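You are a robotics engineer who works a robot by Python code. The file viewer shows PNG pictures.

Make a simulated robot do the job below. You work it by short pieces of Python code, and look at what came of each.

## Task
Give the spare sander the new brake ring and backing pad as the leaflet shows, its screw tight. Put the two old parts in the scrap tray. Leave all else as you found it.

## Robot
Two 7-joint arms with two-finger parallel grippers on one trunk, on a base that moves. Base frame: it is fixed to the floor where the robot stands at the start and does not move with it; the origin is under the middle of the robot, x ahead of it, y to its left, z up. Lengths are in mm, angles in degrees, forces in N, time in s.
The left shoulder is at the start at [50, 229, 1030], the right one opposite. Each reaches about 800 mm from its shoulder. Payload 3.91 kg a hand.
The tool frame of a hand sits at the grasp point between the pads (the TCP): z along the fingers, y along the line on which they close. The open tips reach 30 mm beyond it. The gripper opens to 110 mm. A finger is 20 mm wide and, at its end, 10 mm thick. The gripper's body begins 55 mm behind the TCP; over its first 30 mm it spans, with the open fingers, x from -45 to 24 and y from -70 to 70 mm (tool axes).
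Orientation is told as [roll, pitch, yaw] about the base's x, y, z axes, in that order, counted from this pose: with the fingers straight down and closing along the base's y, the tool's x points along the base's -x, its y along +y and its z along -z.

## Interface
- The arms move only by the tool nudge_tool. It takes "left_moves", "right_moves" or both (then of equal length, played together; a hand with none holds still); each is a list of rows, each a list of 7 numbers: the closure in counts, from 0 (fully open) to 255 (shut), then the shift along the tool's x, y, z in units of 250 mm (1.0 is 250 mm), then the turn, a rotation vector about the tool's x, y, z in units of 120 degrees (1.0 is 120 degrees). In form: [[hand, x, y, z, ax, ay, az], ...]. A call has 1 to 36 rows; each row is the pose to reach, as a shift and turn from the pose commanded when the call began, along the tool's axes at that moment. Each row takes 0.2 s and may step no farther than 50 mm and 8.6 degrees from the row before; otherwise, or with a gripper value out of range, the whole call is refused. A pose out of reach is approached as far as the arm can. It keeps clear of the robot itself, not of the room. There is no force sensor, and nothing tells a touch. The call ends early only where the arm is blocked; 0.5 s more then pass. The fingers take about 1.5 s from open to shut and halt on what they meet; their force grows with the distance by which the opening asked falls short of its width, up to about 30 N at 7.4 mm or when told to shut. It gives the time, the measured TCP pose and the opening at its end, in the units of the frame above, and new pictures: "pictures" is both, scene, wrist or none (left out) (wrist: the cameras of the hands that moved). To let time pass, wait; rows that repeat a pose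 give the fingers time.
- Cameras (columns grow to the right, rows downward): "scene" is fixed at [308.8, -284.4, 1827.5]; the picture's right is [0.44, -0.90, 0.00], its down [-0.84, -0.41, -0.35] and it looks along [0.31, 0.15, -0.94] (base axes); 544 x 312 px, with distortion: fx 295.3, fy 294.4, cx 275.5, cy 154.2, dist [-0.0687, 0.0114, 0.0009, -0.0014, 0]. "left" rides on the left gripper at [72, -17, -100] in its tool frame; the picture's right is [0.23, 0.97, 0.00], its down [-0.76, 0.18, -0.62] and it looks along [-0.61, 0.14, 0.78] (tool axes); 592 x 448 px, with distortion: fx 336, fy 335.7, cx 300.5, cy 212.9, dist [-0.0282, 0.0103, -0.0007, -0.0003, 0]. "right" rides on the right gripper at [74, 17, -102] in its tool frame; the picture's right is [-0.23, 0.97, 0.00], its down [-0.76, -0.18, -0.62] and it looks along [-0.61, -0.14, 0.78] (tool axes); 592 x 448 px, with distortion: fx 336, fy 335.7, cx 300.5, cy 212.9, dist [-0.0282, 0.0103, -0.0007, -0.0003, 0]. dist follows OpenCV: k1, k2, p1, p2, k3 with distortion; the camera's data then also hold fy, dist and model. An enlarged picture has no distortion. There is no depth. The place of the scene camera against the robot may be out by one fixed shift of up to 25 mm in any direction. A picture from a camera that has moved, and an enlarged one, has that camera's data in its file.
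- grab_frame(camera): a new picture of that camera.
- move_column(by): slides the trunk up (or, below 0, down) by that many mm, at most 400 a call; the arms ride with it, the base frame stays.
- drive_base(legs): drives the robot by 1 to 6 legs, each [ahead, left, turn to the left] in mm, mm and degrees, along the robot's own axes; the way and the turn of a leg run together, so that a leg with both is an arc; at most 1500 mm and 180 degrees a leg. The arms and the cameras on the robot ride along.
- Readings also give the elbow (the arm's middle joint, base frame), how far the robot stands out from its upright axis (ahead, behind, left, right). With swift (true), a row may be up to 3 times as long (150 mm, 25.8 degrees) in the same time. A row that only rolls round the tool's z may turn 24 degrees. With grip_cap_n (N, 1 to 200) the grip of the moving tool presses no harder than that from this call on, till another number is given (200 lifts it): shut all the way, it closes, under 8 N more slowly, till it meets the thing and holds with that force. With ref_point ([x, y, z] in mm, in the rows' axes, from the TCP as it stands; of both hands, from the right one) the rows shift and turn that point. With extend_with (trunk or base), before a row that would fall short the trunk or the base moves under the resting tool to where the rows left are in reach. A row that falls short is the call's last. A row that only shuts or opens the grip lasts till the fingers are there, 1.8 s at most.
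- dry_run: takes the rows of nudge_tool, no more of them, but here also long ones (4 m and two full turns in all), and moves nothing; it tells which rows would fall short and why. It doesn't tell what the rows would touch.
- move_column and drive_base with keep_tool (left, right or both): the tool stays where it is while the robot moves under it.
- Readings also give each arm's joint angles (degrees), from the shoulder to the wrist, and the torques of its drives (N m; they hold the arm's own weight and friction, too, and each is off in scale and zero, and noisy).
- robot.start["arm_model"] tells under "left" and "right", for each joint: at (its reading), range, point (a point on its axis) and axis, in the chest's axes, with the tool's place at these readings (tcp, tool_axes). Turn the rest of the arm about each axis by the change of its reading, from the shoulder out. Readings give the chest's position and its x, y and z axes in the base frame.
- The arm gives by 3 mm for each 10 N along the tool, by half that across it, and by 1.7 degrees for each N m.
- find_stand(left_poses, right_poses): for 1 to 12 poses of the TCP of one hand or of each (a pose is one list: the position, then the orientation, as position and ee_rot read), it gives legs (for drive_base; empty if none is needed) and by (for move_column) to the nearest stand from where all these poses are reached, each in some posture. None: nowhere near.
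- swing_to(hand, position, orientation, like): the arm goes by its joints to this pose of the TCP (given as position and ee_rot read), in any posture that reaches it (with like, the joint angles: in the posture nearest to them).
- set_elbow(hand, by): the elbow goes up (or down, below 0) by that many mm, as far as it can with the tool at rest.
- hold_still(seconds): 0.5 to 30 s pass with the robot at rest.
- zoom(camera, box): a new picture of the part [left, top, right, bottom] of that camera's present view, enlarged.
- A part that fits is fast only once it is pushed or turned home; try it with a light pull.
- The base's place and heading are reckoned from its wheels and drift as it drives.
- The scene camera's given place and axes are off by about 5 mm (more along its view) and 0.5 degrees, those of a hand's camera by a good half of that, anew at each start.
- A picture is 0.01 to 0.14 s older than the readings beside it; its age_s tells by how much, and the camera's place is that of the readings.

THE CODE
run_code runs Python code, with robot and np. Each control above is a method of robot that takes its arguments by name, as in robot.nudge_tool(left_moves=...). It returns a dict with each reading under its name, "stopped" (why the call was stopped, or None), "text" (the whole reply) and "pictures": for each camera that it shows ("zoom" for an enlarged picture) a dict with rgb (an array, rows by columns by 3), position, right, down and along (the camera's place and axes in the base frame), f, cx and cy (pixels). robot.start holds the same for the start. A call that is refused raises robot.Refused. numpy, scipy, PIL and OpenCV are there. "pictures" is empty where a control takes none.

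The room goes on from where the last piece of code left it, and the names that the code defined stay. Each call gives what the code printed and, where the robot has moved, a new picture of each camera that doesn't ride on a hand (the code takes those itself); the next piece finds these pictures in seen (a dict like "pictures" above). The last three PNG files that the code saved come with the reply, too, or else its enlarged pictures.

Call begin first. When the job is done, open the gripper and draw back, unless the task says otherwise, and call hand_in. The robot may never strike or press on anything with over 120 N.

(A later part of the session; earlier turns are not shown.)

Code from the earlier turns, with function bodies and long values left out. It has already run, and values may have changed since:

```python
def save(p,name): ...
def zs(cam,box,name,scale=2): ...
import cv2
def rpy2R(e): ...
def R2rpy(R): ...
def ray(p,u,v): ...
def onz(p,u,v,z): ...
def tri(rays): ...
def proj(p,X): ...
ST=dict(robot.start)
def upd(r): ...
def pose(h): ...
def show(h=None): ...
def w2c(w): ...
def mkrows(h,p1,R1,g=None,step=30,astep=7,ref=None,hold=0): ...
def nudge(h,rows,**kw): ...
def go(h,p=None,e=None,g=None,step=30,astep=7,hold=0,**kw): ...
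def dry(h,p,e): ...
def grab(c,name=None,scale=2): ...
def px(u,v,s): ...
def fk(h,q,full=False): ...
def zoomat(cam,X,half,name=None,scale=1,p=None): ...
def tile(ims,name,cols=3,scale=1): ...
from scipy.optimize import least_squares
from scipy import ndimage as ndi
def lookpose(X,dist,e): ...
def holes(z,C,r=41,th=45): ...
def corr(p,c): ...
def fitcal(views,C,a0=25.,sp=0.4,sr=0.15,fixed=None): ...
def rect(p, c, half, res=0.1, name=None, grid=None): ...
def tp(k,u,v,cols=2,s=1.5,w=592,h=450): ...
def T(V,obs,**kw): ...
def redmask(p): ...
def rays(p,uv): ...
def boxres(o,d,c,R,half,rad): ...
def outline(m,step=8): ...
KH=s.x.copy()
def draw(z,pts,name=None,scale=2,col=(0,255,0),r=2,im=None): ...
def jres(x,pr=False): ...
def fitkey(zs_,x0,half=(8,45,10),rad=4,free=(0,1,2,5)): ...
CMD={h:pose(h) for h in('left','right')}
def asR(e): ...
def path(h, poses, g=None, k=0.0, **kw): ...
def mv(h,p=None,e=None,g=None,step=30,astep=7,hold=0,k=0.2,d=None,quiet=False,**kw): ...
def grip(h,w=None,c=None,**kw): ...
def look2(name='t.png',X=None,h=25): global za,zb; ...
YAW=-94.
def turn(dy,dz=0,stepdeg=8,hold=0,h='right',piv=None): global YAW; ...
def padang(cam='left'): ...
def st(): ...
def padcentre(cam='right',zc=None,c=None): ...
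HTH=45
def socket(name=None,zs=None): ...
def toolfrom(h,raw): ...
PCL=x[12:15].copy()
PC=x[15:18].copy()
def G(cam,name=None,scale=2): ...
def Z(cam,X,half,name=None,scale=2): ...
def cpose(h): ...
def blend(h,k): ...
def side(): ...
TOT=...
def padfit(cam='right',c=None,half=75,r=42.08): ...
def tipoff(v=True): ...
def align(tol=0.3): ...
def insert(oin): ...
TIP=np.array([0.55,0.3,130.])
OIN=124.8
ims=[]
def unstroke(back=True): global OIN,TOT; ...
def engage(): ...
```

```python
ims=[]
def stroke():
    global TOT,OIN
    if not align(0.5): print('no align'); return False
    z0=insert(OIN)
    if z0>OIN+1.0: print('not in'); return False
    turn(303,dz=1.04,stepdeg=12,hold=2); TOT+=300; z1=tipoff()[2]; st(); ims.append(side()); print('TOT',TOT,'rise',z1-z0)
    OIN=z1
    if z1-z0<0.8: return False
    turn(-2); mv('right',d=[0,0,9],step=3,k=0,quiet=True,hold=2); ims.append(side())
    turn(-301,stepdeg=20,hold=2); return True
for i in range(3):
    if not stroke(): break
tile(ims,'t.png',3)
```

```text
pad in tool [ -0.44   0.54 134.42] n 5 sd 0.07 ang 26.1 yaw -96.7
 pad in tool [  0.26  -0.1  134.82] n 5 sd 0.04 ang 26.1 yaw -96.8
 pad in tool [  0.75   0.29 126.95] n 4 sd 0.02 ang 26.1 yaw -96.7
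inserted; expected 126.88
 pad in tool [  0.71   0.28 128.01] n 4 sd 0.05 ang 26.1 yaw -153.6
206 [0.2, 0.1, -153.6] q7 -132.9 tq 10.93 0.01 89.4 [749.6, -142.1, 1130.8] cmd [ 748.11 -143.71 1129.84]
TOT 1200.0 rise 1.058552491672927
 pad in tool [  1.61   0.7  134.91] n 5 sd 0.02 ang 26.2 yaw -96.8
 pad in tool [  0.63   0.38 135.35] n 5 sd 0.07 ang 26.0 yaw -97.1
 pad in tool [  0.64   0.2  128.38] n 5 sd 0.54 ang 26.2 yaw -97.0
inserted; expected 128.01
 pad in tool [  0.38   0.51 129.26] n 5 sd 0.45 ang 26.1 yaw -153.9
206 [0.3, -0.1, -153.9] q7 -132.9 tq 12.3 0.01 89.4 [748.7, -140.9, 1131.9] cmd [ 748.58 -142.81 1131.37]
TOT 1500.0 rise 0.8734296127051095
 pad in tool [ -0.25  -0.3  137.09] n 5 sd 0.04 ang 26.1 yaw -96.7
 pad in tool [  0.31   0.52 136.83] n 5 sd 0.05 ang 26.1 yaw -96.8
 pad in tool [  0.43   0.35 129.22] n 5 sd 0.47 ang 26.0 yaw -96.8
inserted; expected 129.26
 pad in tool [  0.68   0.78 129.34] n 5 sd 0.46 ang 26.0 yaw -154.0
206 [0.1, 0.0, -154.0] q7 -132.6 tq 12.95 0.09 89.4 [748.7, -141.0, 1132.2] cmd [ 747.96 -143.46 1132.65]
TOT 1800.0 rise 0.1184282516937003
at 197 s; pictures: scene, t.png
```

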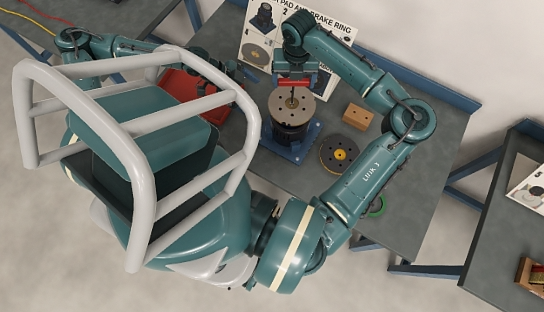

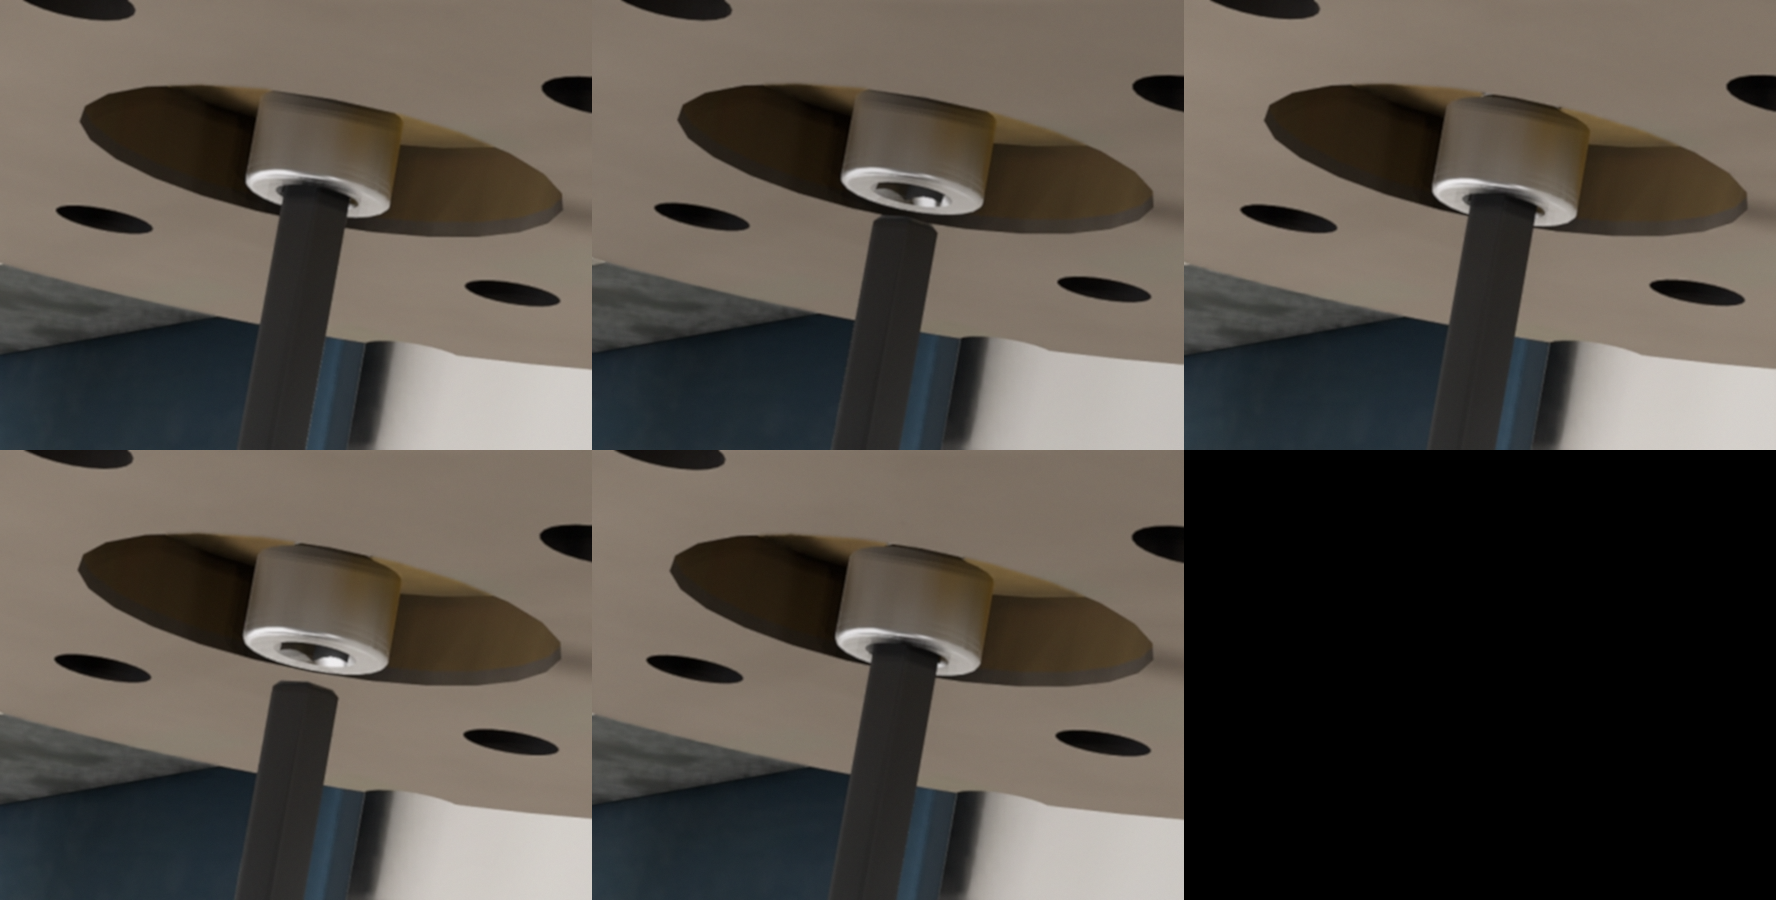

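```python
turn(-3); mv('right',d=[0,0,9],step=2,k=0,quiet=True,hold=2); a=side()
mv('right',d=[0,0,35],step=10,k=0); b=side(); tile([a,b],'t.png',2)
turn(-207,stepdeg=20); print(YAW); st()
```

```text
-4.0
-4 [0.0, -0.2, -3.9] q7 70.2 tq 11.98 0.02 89.4 [749.8, -142.7, 1177.0] cmd [ 749.11 -144.16 1176.65]
at 203 s; pictures: scene, t.png
```

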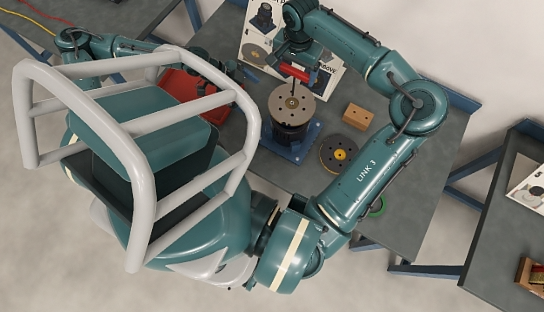

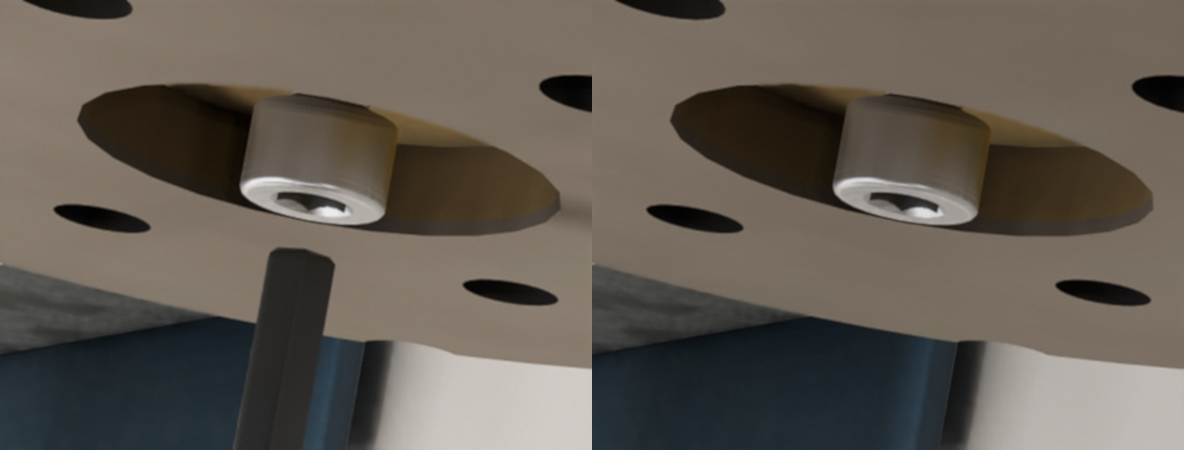

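```python
mv('right',[870,-330,1175],[0,0,-4],k=0.5)
mv('right',[915.6,-335.9,1020],[0,0,-4],k=0.3)
mv('right',[915.6,-335.9,968],[0,0,-4],step=15,hold=2,k=0); show('right'); print(cpose('right')[0])
z=Z('right',[915,-350,830],50,'z1.png')
def darkblob(z,X,th=60,rad=8):
    g=cv2.GaussianBlur(z['rgb'][...,0],(3,3),0); lab,n=ndi.label(g<th); u,v=proj(z,X)[0]
    l=lab[int(v),int(u)]; m=lab==l
    c=max(cv2.findContours(m.astype(np.uint8),cv2.RETR_EXTERNAL,cv2.CHAIN_APPROX_NONE)[0],key=len)
    return cv2.fitEllipse(c)
p,R=z['tool']; draw(z,[p+R@TIP,np.r_[(p+R@TIP)[:2],830]],'z1.png')
```

```text
mv: off by [ 0.   2.2 -1. ] 0.2
mv: off by [ 0.1  3.1 -1.3] 0.2
right p [915.7, -332.8, 966.7] r [-0.1, -0.2, -3.9] w 89.4 q [91.5, 22.2, -116.2, 49.0, 108.4, -71.8, 27.7] tq [16.44, 0.58, 4.02, -2.52, 0.16, -0.03, 0.04] elb [645.3, -431.0, 1243.8] t 208.4
[ 916.35 -333.11  966.58]
at 208 s; pictures: scene, z1.png
```

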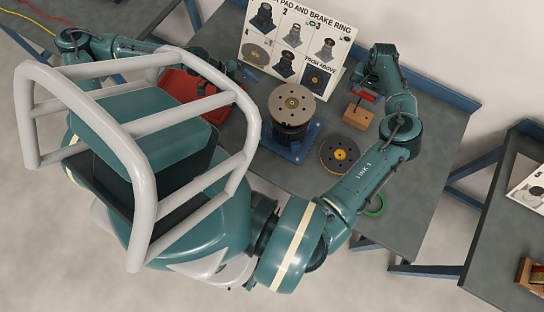

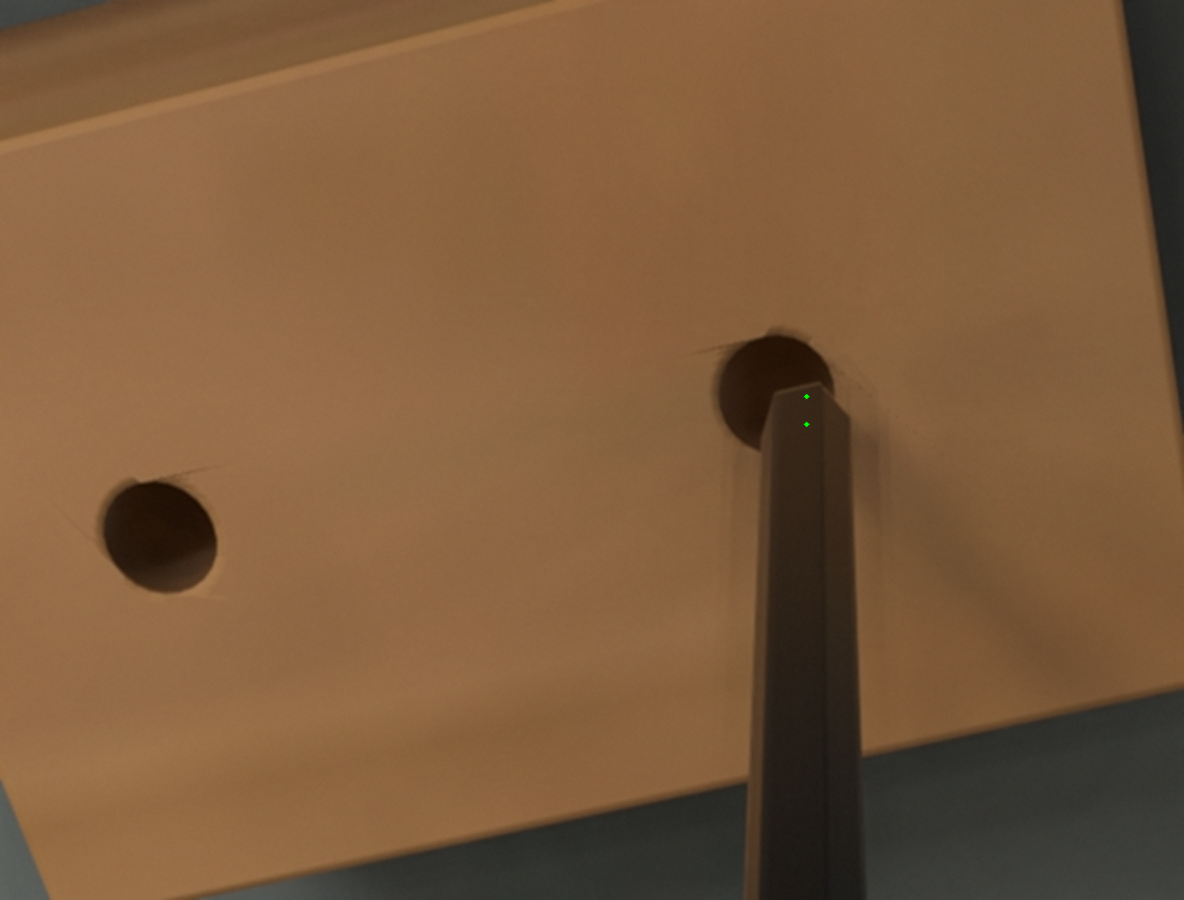

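```python
for zz in (828,829,830,831):
    a=onz(z,*px(775,393,2),zz);b=onz(z,*px(160,536,2),zz); print(zz,a,b,np.linalg.norm(a-b))
a=onz(z,*px(775,393,2),829.7); t=p+R@TIP; print(t,R2rpy(R),R2rpy(CMD['right'][1]))
mv('right',d=np.r_[(a-t)[:2],-3],k=0,hold=3,quiet=True)
z=Z('right',[915,-350,830],50); p,R=z['tool']; draw(z,[p+R@TIP,np.r_[(p+R@TIP)[:2],830]],'z1.png'); print(p)
```

```text
828 [ 915.54 -335.46  828.  ] [ 912.06 -385.64  828.  ] 50.306288025893195
829 [ 915.25 -335.36  829.  ] [ 911.78 -385.33  829.  ] 50.09449979246559
830 [ 914.96 -335.26  830.  ] [ 911.5  -385.02  830.  ] 49.88271155903788
831 [ 914.67 -335.16  831.  ] [ 911.23 -384.72  831.  ] 49.670923325610275
[ 915.88 -333.03  836.58] [-0.11 -0.03 -3.83] [ 0.  0. -4.]
[ 916.79 -337.77  964.57]
at 209 s; pictures: scene, z1.png
```

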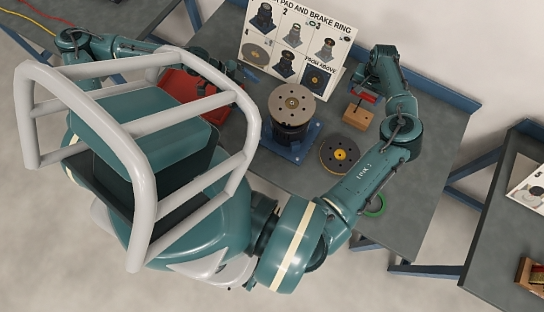

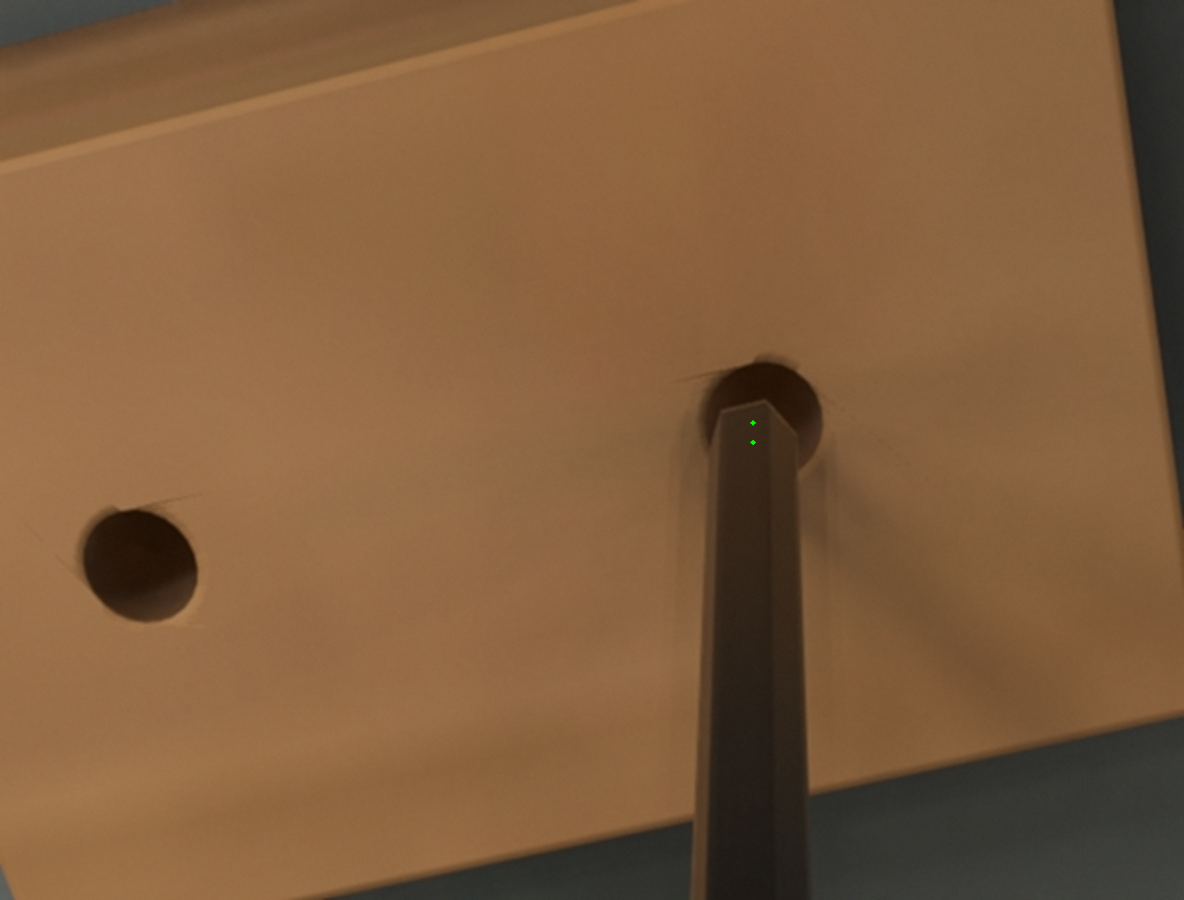

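```python
mv('right',d=[0,0.55,0],k=0,hold=2,quiet=True)
mv('right',d=[0,0,-12],step=3,k=0,hold=2,quiet=True); show('right'); a=Z('right',[915,-345,830],40); print(a['tool'][0])
tile([a],'t.png',1,1.5)
```

```text
right p [914.8, -334.9, 952.4] r [-0.1, -0.2, -3.9] w 89.4 q [88.8, 22.0, -115.8, 47.7, 107.5, -70.0, 27.2] tq [15.95, -0.22, 4.02, -2.53, 0.12, 0.04, 0.02] elb [643.6, -431.8, 1236.2] t 211.4
[ 915.14 -336.15  952.36]
at 211 s; pictures: scene, t.png
```

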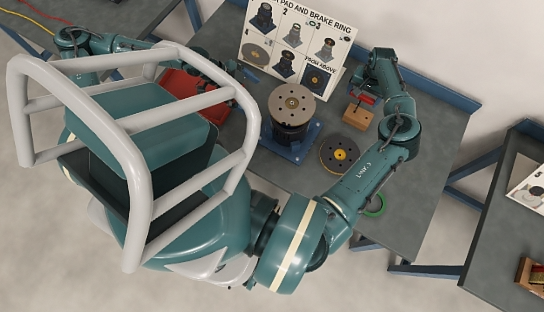

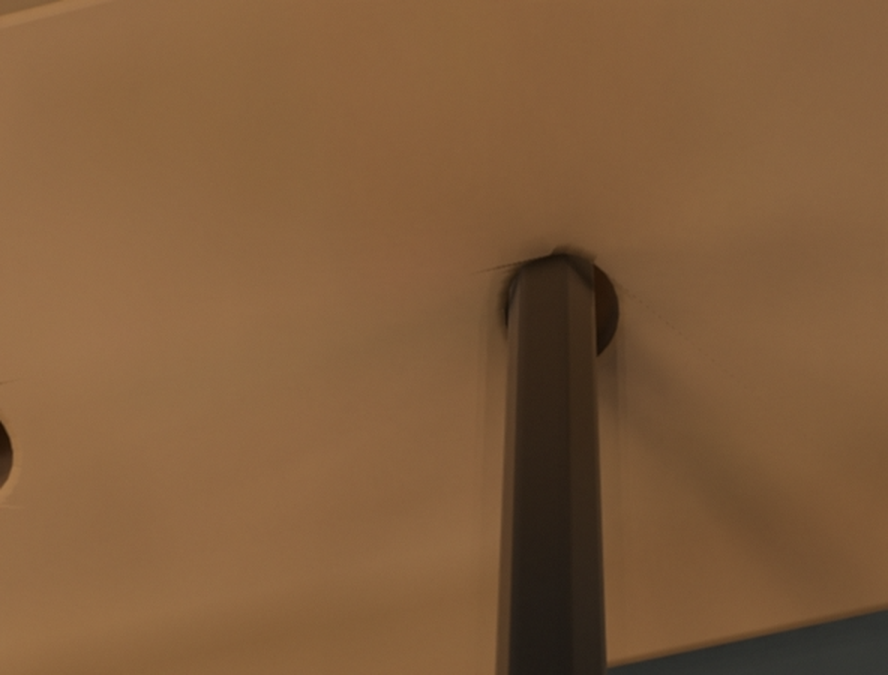

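```python
mv('right',d=[0.2,0.6,-35.8],step=6,k=0,hold=2,quiet=True); show('right'); print(cpose('right')[0])
KEY_BACK=(CMD['right'][0].copy(),CMD['right'][1].copy())
grip('right',w=96); grip('right',c=0)
z=Z('right',KH[:3],150,'z1.png'); fitkey([z],[916,-336,903,0,0,-4],free=(0,1,2,5),rad=3)
mv('right',d=[0,0,60],step=15,k=0)
G('right','r.png')
```

```text
right p [916.1, -334.2, 916.5] r [-0.1, -0.2, -3.9] w 89.4 q [84.1, 19.7, -114.9, 42.7, 106.5, -67.8, 25.2] tq [16.03, 0.89, 3.71, -2.29, 0.13, 0.05, 0.04] elb [648.6, -418.5, 1217.2] t 213.1
[ 916.2  -335.46  916.93]
right width 96.3
right width 110.1
[ 913.26 -335.81  900.01    0.      0.     -3.83] 0.15139027324323112 -0.00025955047839641276
at 216 s; pictures: scene, z1.png, r.png
```

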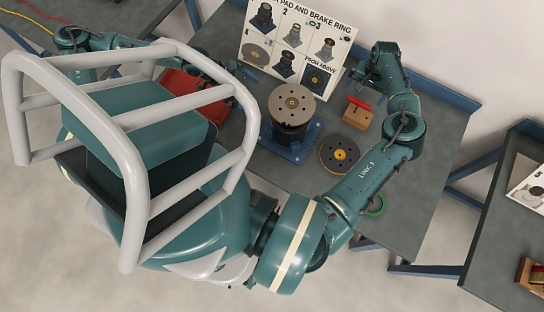

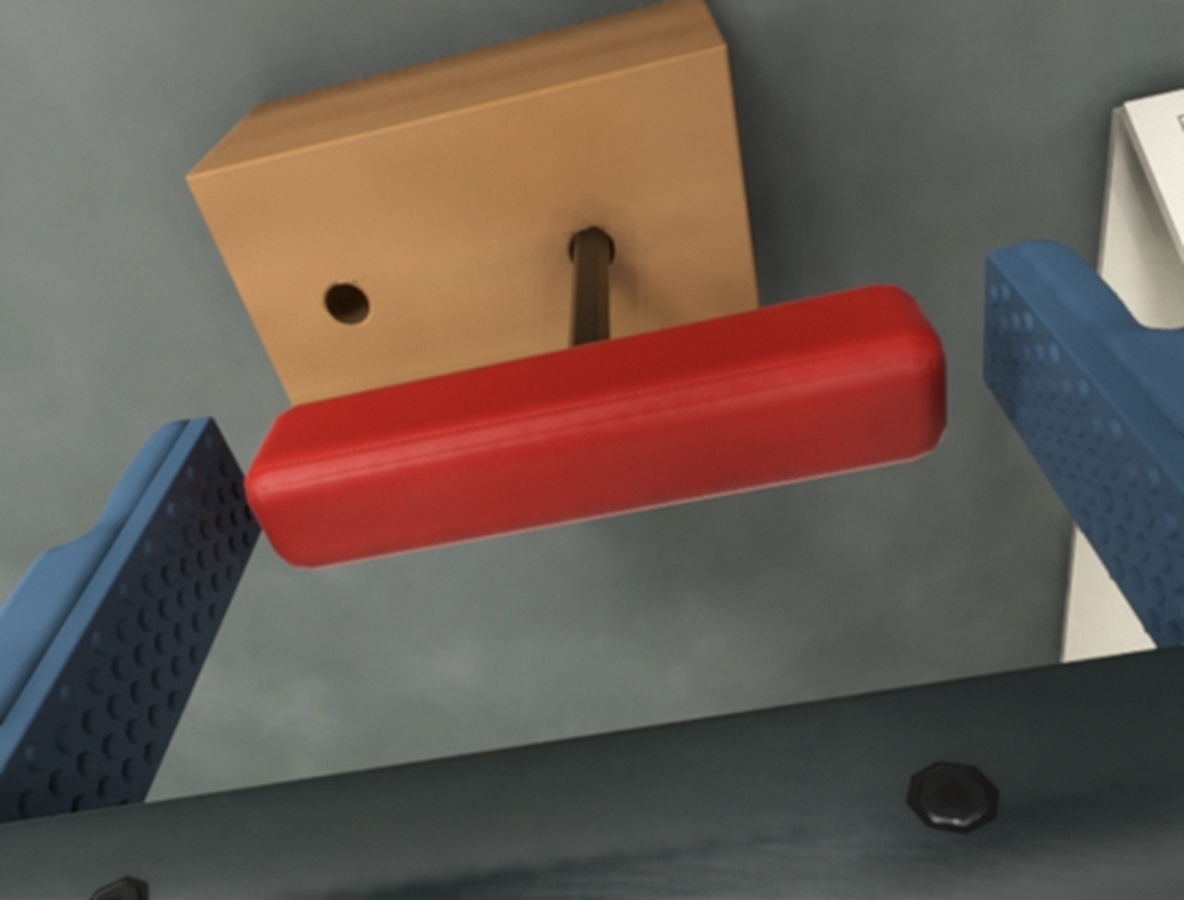

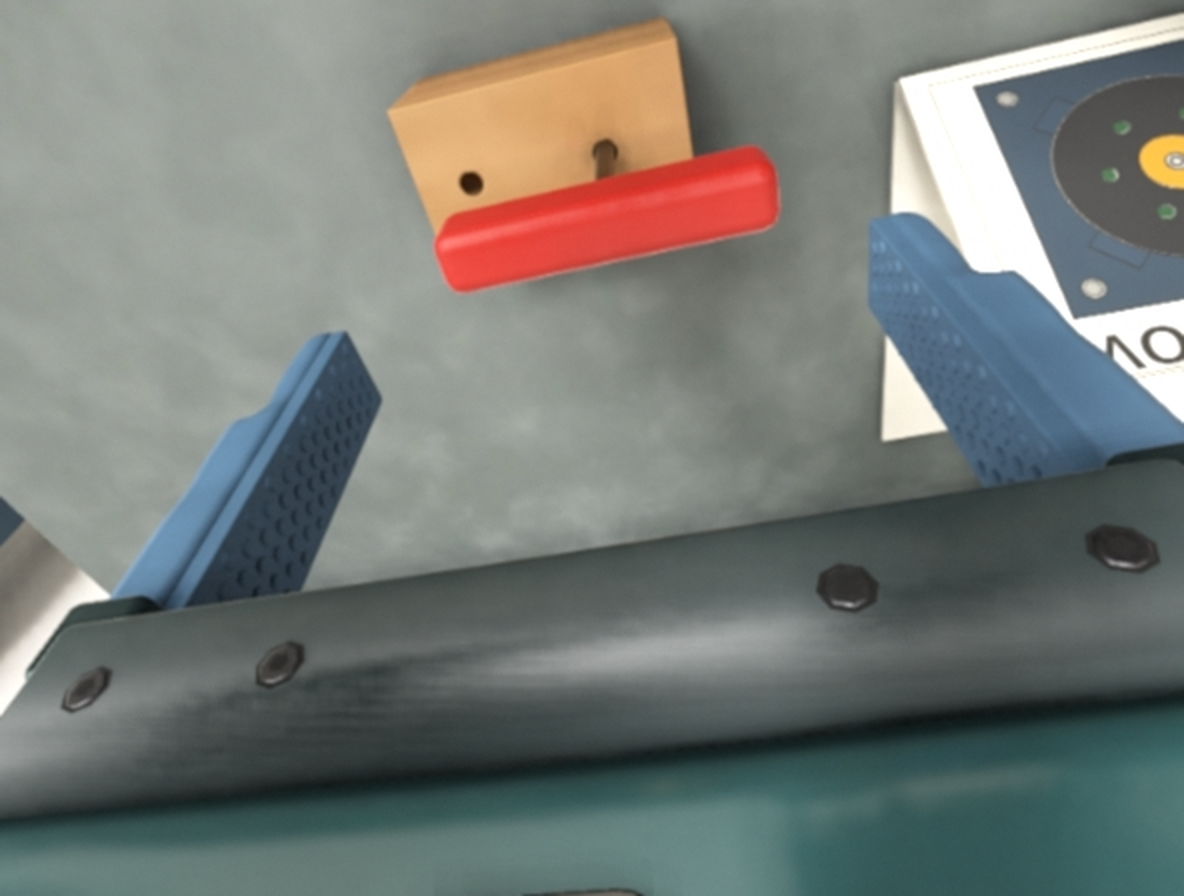

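```python
mv('right',[915.4,-335.6,975],[0,0,86],astep=8,k=0.5); 
grip('right',w=45)
mv('right',[915.4,-335.6,922],[0,0,86],step=12,k=0,hold=2); show('right')
z=Z('right',KH[:3],150,'z1.png'); p,R=z['tool']; print(p)
```

```text
right width 45.1
right p [916.9, -334.6, 921.3] r [0.1, 0.0, 86.0] w 45.1 q [81.5, 20.1, -108.1, 41.9, 100.5, -70.1, -64.4] tq [16.34, 0.9, 3.35, -1.39, 0.09, 0.04, 0.11] elb [643.6, -418.7, 1212.6] t 221.8
[ 915.72 -334.83  922.16]
at 222 s; pictures: scene, z1.png
```

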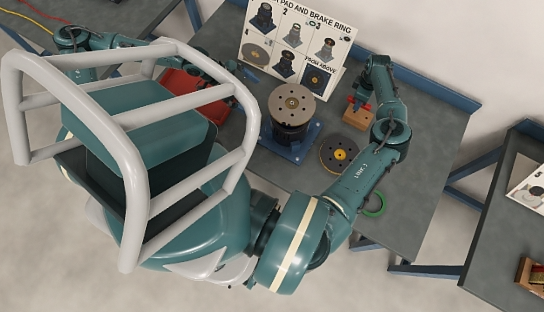

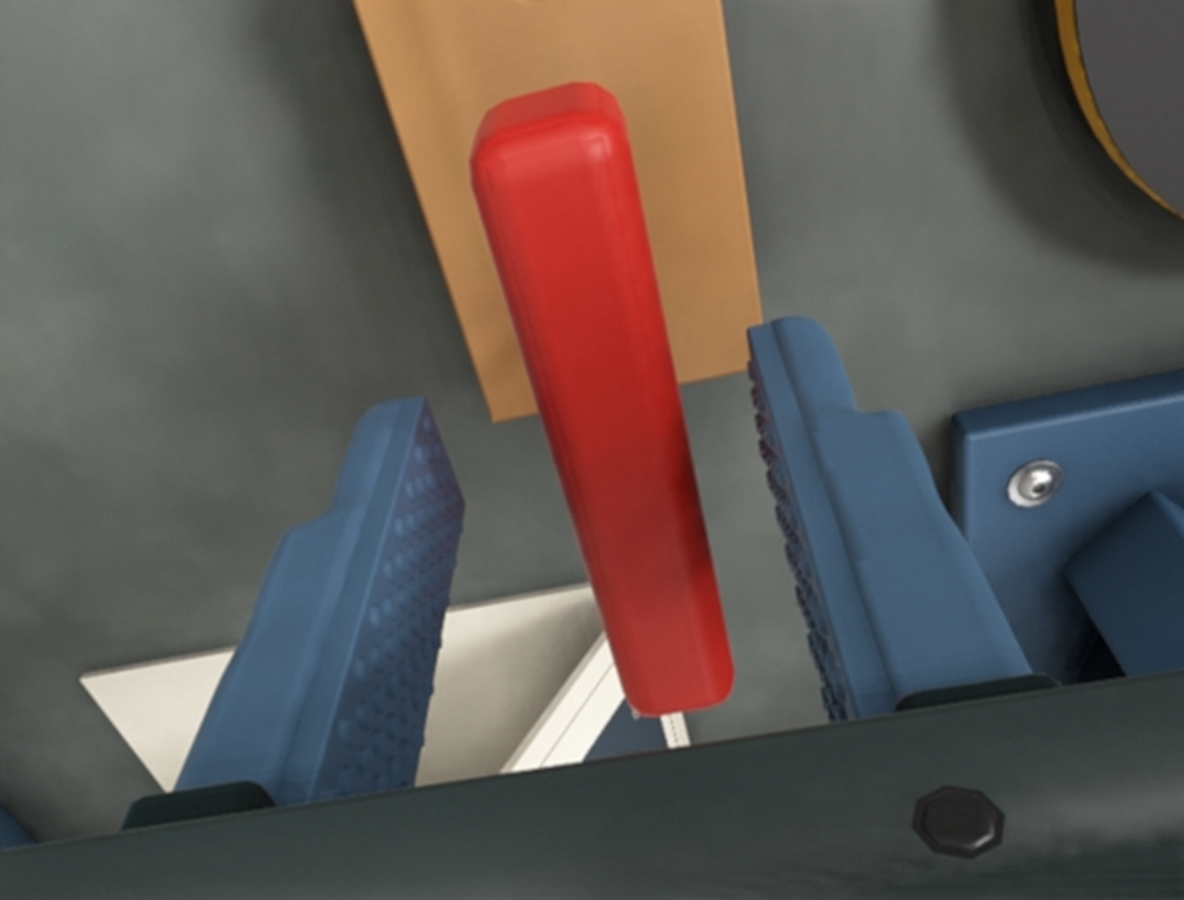

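```python
mv('right',d=[0,-0.3,-3],k=0,quiet=True)
grip('right',w=20); grip('right',c=255,grip_cap_n=8)
turn(-90,stepdeg=8,piv=np.zeros(3),hold=2); show('right')
grip('right',w=22,grip_cap_n=200); grip('right',w=45)
mv('right',d=[0,0,60],step=15,k=0.3); grip('right',c=0)
z=Z('right',KH[:3],130,'z1.png'); fitkey([z],[916,-336,902,0,0,86],free=(0,1,2,5),rad=3)
```

```text
right width 19.8
right width 17.4
right p [916.6, -335.1, 920.3] r [-0.2, 0.1, -4.3] w 17.4 q [82.2, 19.5, -110.9, 41.1, 103.3, -69.2, 25.1] tq [16.28, 0.8, 3.1, -1.71, 0.11, 0.09, 0.08] elb [649.0, -415.9, 1210.0] t 226.8
right width 21.9
right width 44.7
mv: off by [ 1.   1.6 -0.9] 0.4
right width 109.9
[ 916.66 -336.69  898.9     0.      0.     85.95] 0.18266412057427028 0.05139358150674107
at 231 s; pictures: scene, z1.png
```

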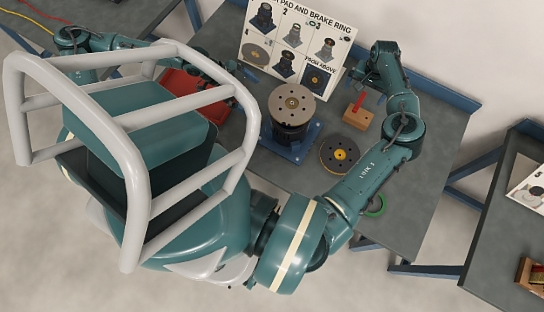

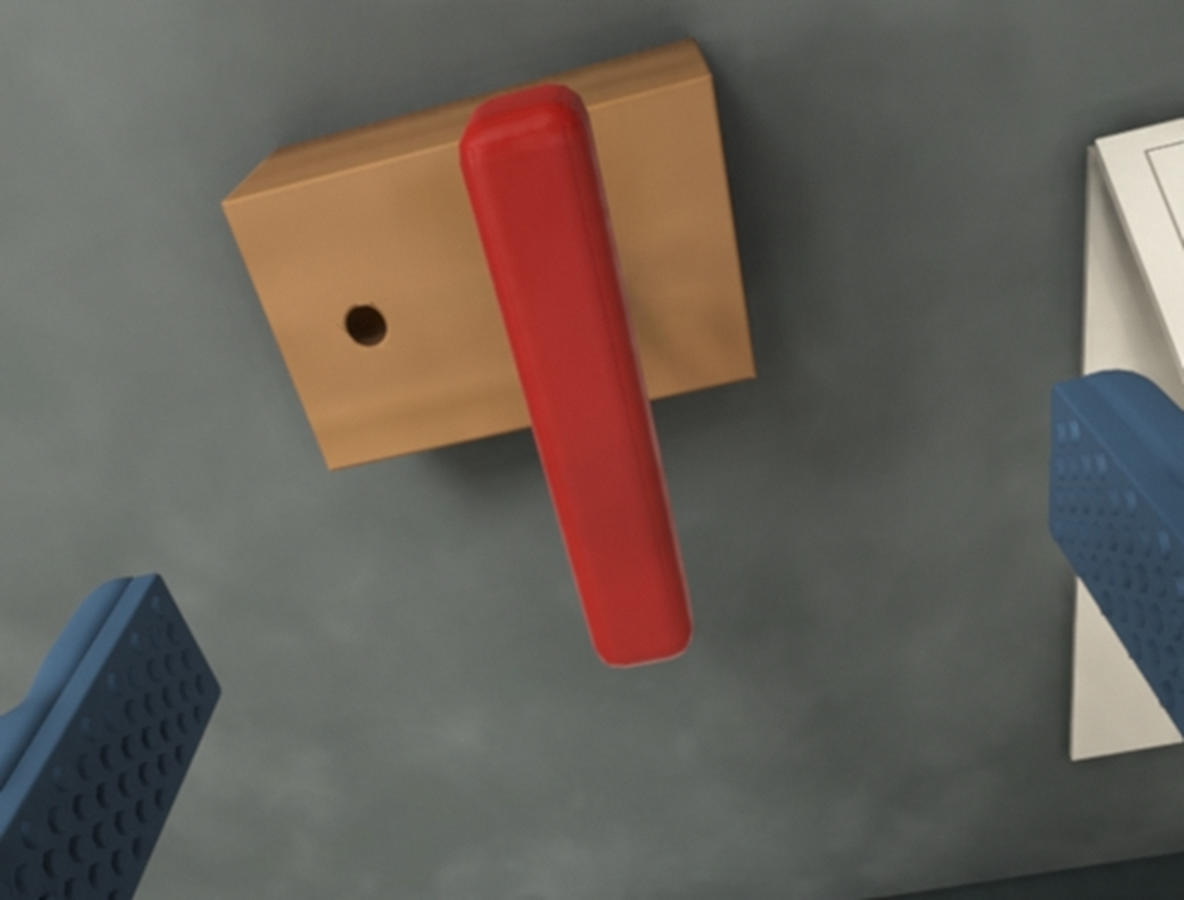

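```python
mv('right',[860,-320,1090],[0,0,40])
mv('right',[PC[0],PC[1],1065],[0,0,86],k=0.4); grip('right',w=16.8)
mv('right',[PC[0],PC[1],1042],[0,0,86],k=0,hold=3); show('right')
def padfit(cam='right',c=None,half=75,r=42.08):
    c=PC if c is None else c
    z=Z(cam,c,half); ob=np.array(holes(z,c,r=42,th=HTH))
    while True:
        a0=np.degrees(np.angle(np.exp(6j*np.radians(ob[:,2])).mean()))/6; kk=np.round((ob[:,2]-a0)/60)
        def f(x):
            a=np.radians(x[3]+60*kk); return (proj(z,x[:3]+r*np.stack([np.cos(a),np.sin(a),0*a],1))-ob[:,:2]).ravel()
        s=least_squares(f,[*c,a0])
        if np.std(s.fun)<0.3 or len(ob)<=3: break
        ob=np.delete(ob,np.argmax(np.linalg.norm(s.fun.reshape(-1,2),axis=1)),0)
    return s.x,len(ob),np.std(s.fun),z
x_,n,sd,z=padfit(half=140); p,R=z['tool']; print(x_,n,sd,R.T@(x_[:3]-p))
za=Z('right',PC,60); zb=Z('left',PCL+[0,0,8],45); tile([z,za,zb],'t.png',3)
```

```text
mv: off by [1.5 0.8 1.1] 0.1
right width 16.7
right p [748.5, -141.7, 1041.8] r [0.0, -0.1, 86.0] w 16.7 q [100.1, 19.6, -107.4, 95.4, 98.5, -75.1, -12.4] tq [13.38, 0.88, 5.66, -1.26, 0.16, -0.01, 0.02] elb [645.7, -418.3, 1302.7] t 237.6
[ 748.91 -144.3  1004.25   25.95] 5 0.1551288711323494 [ 1.15 -1.23 38.52]
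at 238 s; pictures: scene, t.png
```

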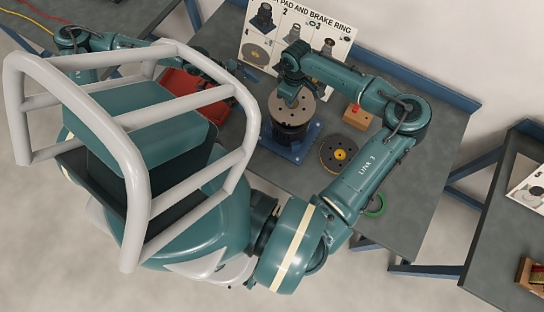

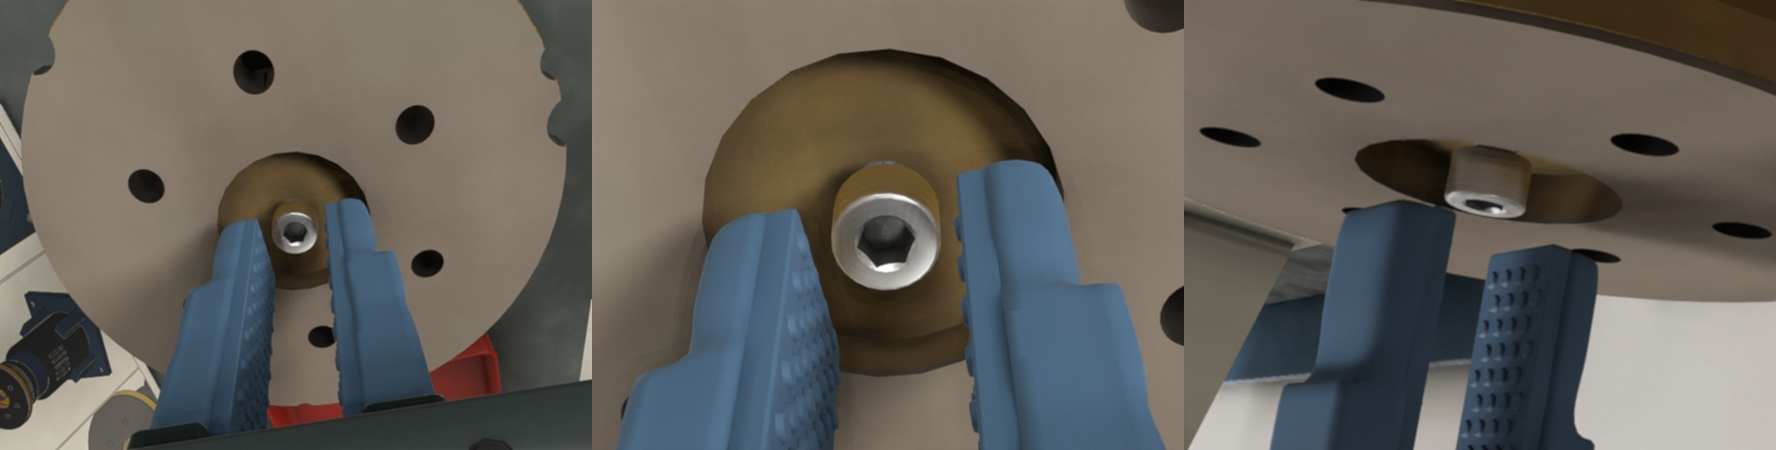

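```python
def rel(h='right',half=140,v=True):
    x,n,sd,z=padfit(h,half=half); p,R=z['tool']; o=R.T@(x[:3]-p)
    if v: print(' pad in tool',o,'n',n,'sd',round(sd,2),'ang',round(x[3],1),'rpy',R2rpy(R))
    return o
def servo(target,h='right',tol=0.4,n=3,step=4,**kw):
    for i in range(n+1):
        o=rel(h,**kw); d=CMD[h][1]@(o-np.array(target))
        if np.linalg.norm(d)<tol or i==n or np.linalg.norm(d)>25: return o
        mv(h,d=d*(0.8 if np.linalg.norm(d)<1.5 else 1),k=0,quiet=True,hold=3,step=step)
servo([0,0,36]); o=servo([0,0,26],n=1,step=3)
za=Z('right',PC,60); zb=Z('left',PCL+[0,0,8],45); tile([za,zb],'t.png',2,1.5); show('right')
```

```text
pad in tool [ 1.17 -1.22 38.5 ] n 5 sd 0.16 ang 26.0 rpy [-0.01 -0.14 85.92]
 pad in tool [-0.13  0.66 36.69] n 4 sd 0.07 ang 26.1 rpy [ 0.04 -0.18 86.  ]
 pad in tool [-0.14  0.68 35.58] n 4 sd 0.06 ang 26.2 rpy [ 0.04 -0.22 86.12]
 pad in tool [-0.66 -0.19 35.59] n 4 sd 0.05 ang 26.0 rpy [ 0.03 -0.19 85.95]
 pad in tool [-0.66 -0.19 35.59] n 4 sd 0.04 ang 26.0 rpy [ 0.03 -0.19 85.95]
 pad in tool [ 0.17 -0.3  26.17] n 4 sd 0.06 ang 26.2 rpy [ 0.02 -0.21 86.11]
right p [749.2, -143.6, 1029.8] r [0.0, -0.1, 86.0] w 16.7 q [98.7, 19.5, -108.0, 95.0, 97.2, -74.2, -12.4] tq [13.56, 0.9, 5.7, -1.4, 0.14, -0.02, 0.05] elb [649.9, -416.7, 1297.7] t 241.7
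at 242 s; pictures: scene, t.png
```

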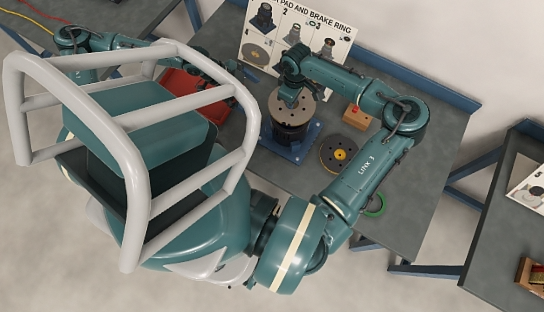

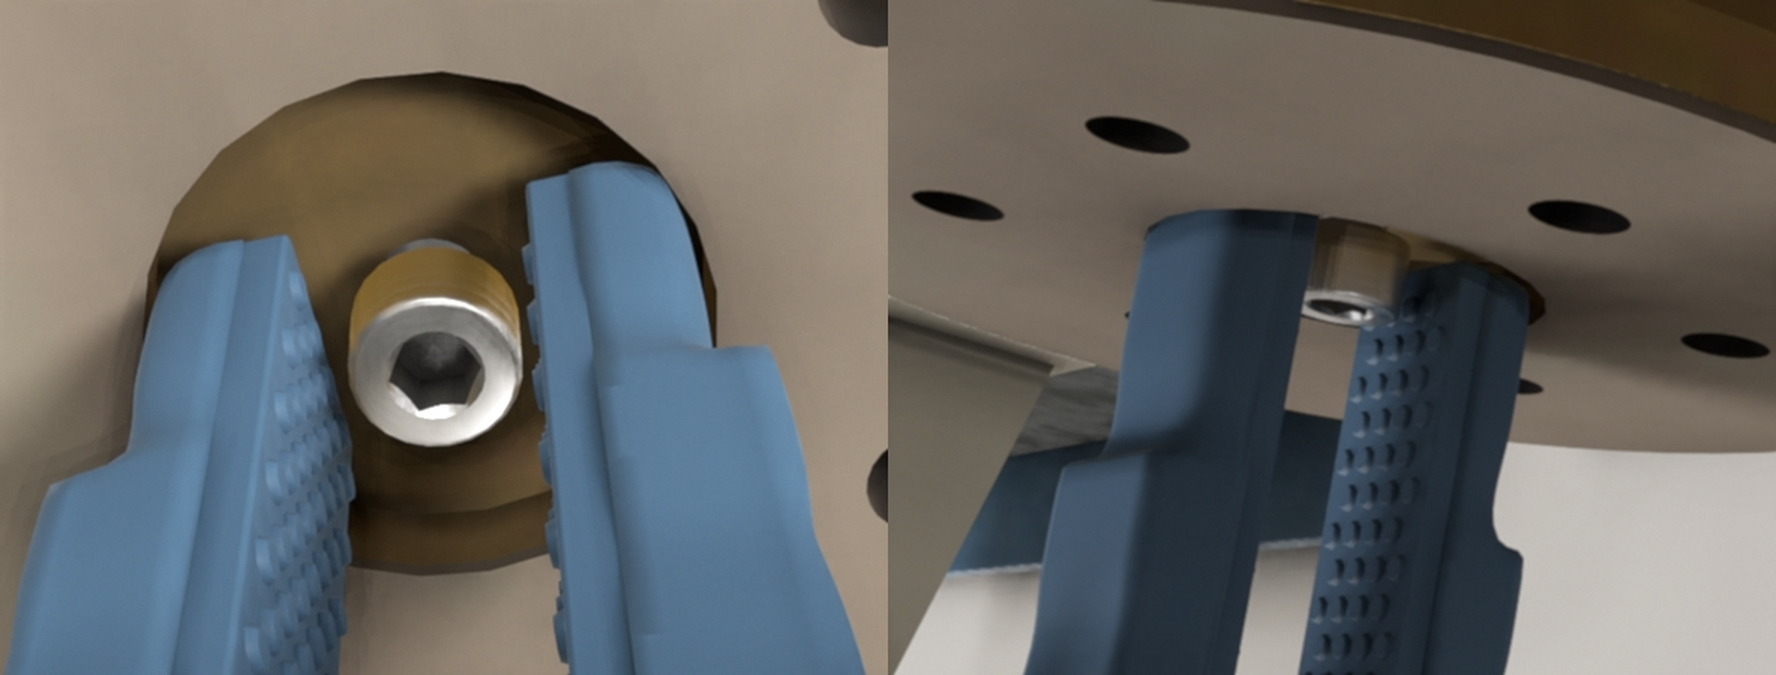

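```python
mv('right',d=[0,0,-0.8],k=0,hold=2,quiet=True)
grip('right',c=255,grip_cap_n=20); upd(robot.hold_still(seconds=0.5)); O_SCREW=rel(); show('right')
a=Z('left',PCL+[0,0,8],45)
mv('right',d=[0,0,3],k=0,step=1,hold=3,quiet=True); rel(); show('right')
b=Z('left',PCL+[0,0,8],45); c=Z('right',PC,60); tile([a,b,c],'t.png',3)
```

```text
right width 12.4
 pad in tool [ 0.66  0.42 25.2 ] n 4 sd 0.08 ang 26.1 rpy [-0.01 -0.15 86.02]
right p [749.4, -143.0, 1028.4] r [0.0, -0.1, 86.0] w 12.4 q [98.6, 19.4, -108.0, 94.8, 97.2, -74.1, -12.5] tq [12.91, 0.45, 5.77, -1.57, 0.13, 0.02, 0.05] elb [649.3, -418.8, 1298.1] t 243.7
 pad in tool [ 0.61  0.54 28.57] n 4 sd 0.07 ang 26.1 rpy [ 0.01 -0.19 86.  ]
right p [749.9, -142.7, 1031.4] r [0.0, -0.1, 86.0] w 12.4 q [98.9, 19.4, -107.8, 94.8, 97.4, -74.5, -12.6] tq [12.95, 0.4, 5.58, -1.29, 0.1, 0.02, 0.02] elb [650.3, -415.2, 1299.3] t 245.0
at 245 s; pictures: scene, t.png
```

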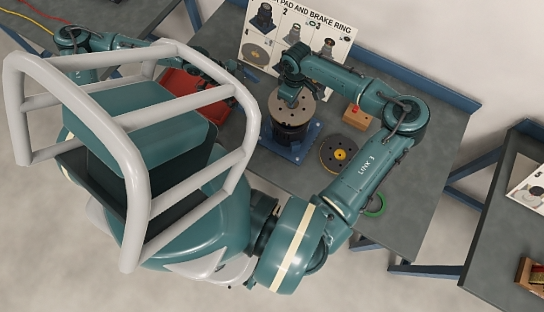

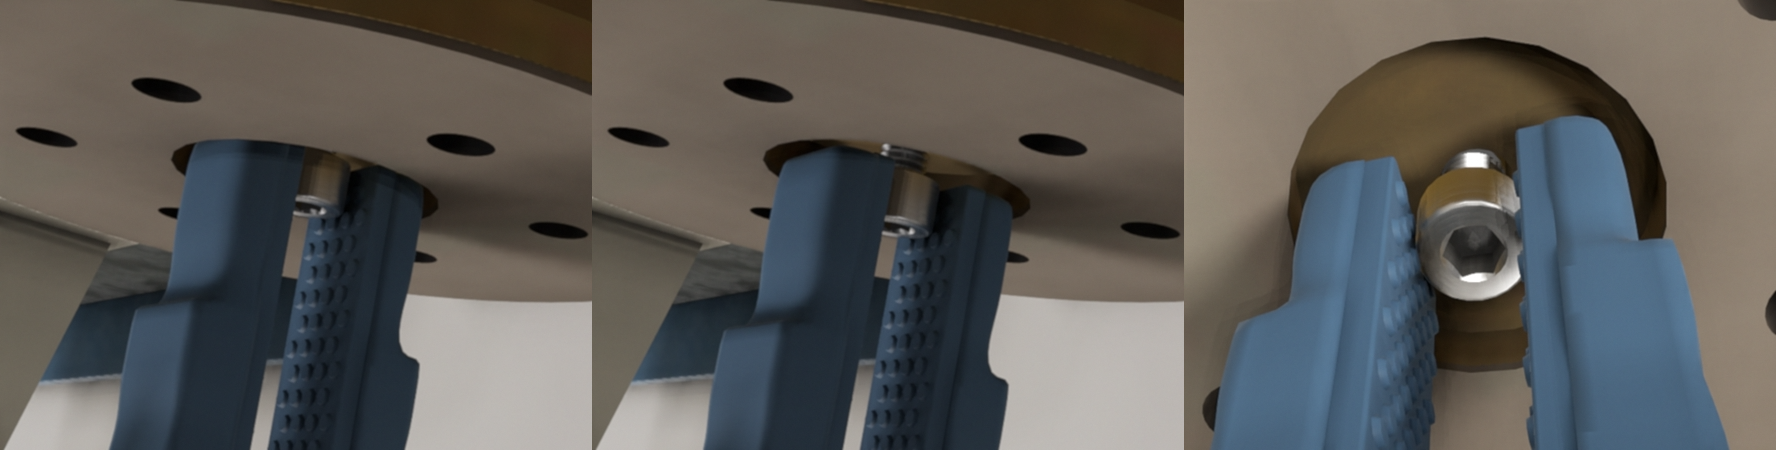

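```python
mv('right',d=[0,0,27],k=0,step=3,hold=3,quiet=True); o=rel(); show('right')
za=Z('right',PC+[0,0,12],45,'z1.png'); zb=Z('left',PCL+[0,0,16],38,'z2.png')
```

```text
pad in tool [ 0.93 -0.59 55.99] n 4 sd 0.04 ang 26.0 rpy [ 0.06 -0.14 85.93]
right p [748.8, -142.0, 1059.4] r [0.0, -0.1, 86.0] w 12.4 q [101.8, 19.8, -106.6, 95.4, 100.2, -76.4, -12.9] tq [12.92, 0.59, 5.68, -1.7, 0.14, 0.0, 0.05] elb [645.9, -419.2, 1313.7] t 247.5
at 248 s; pictures: scene, z1.png, z2.png
```

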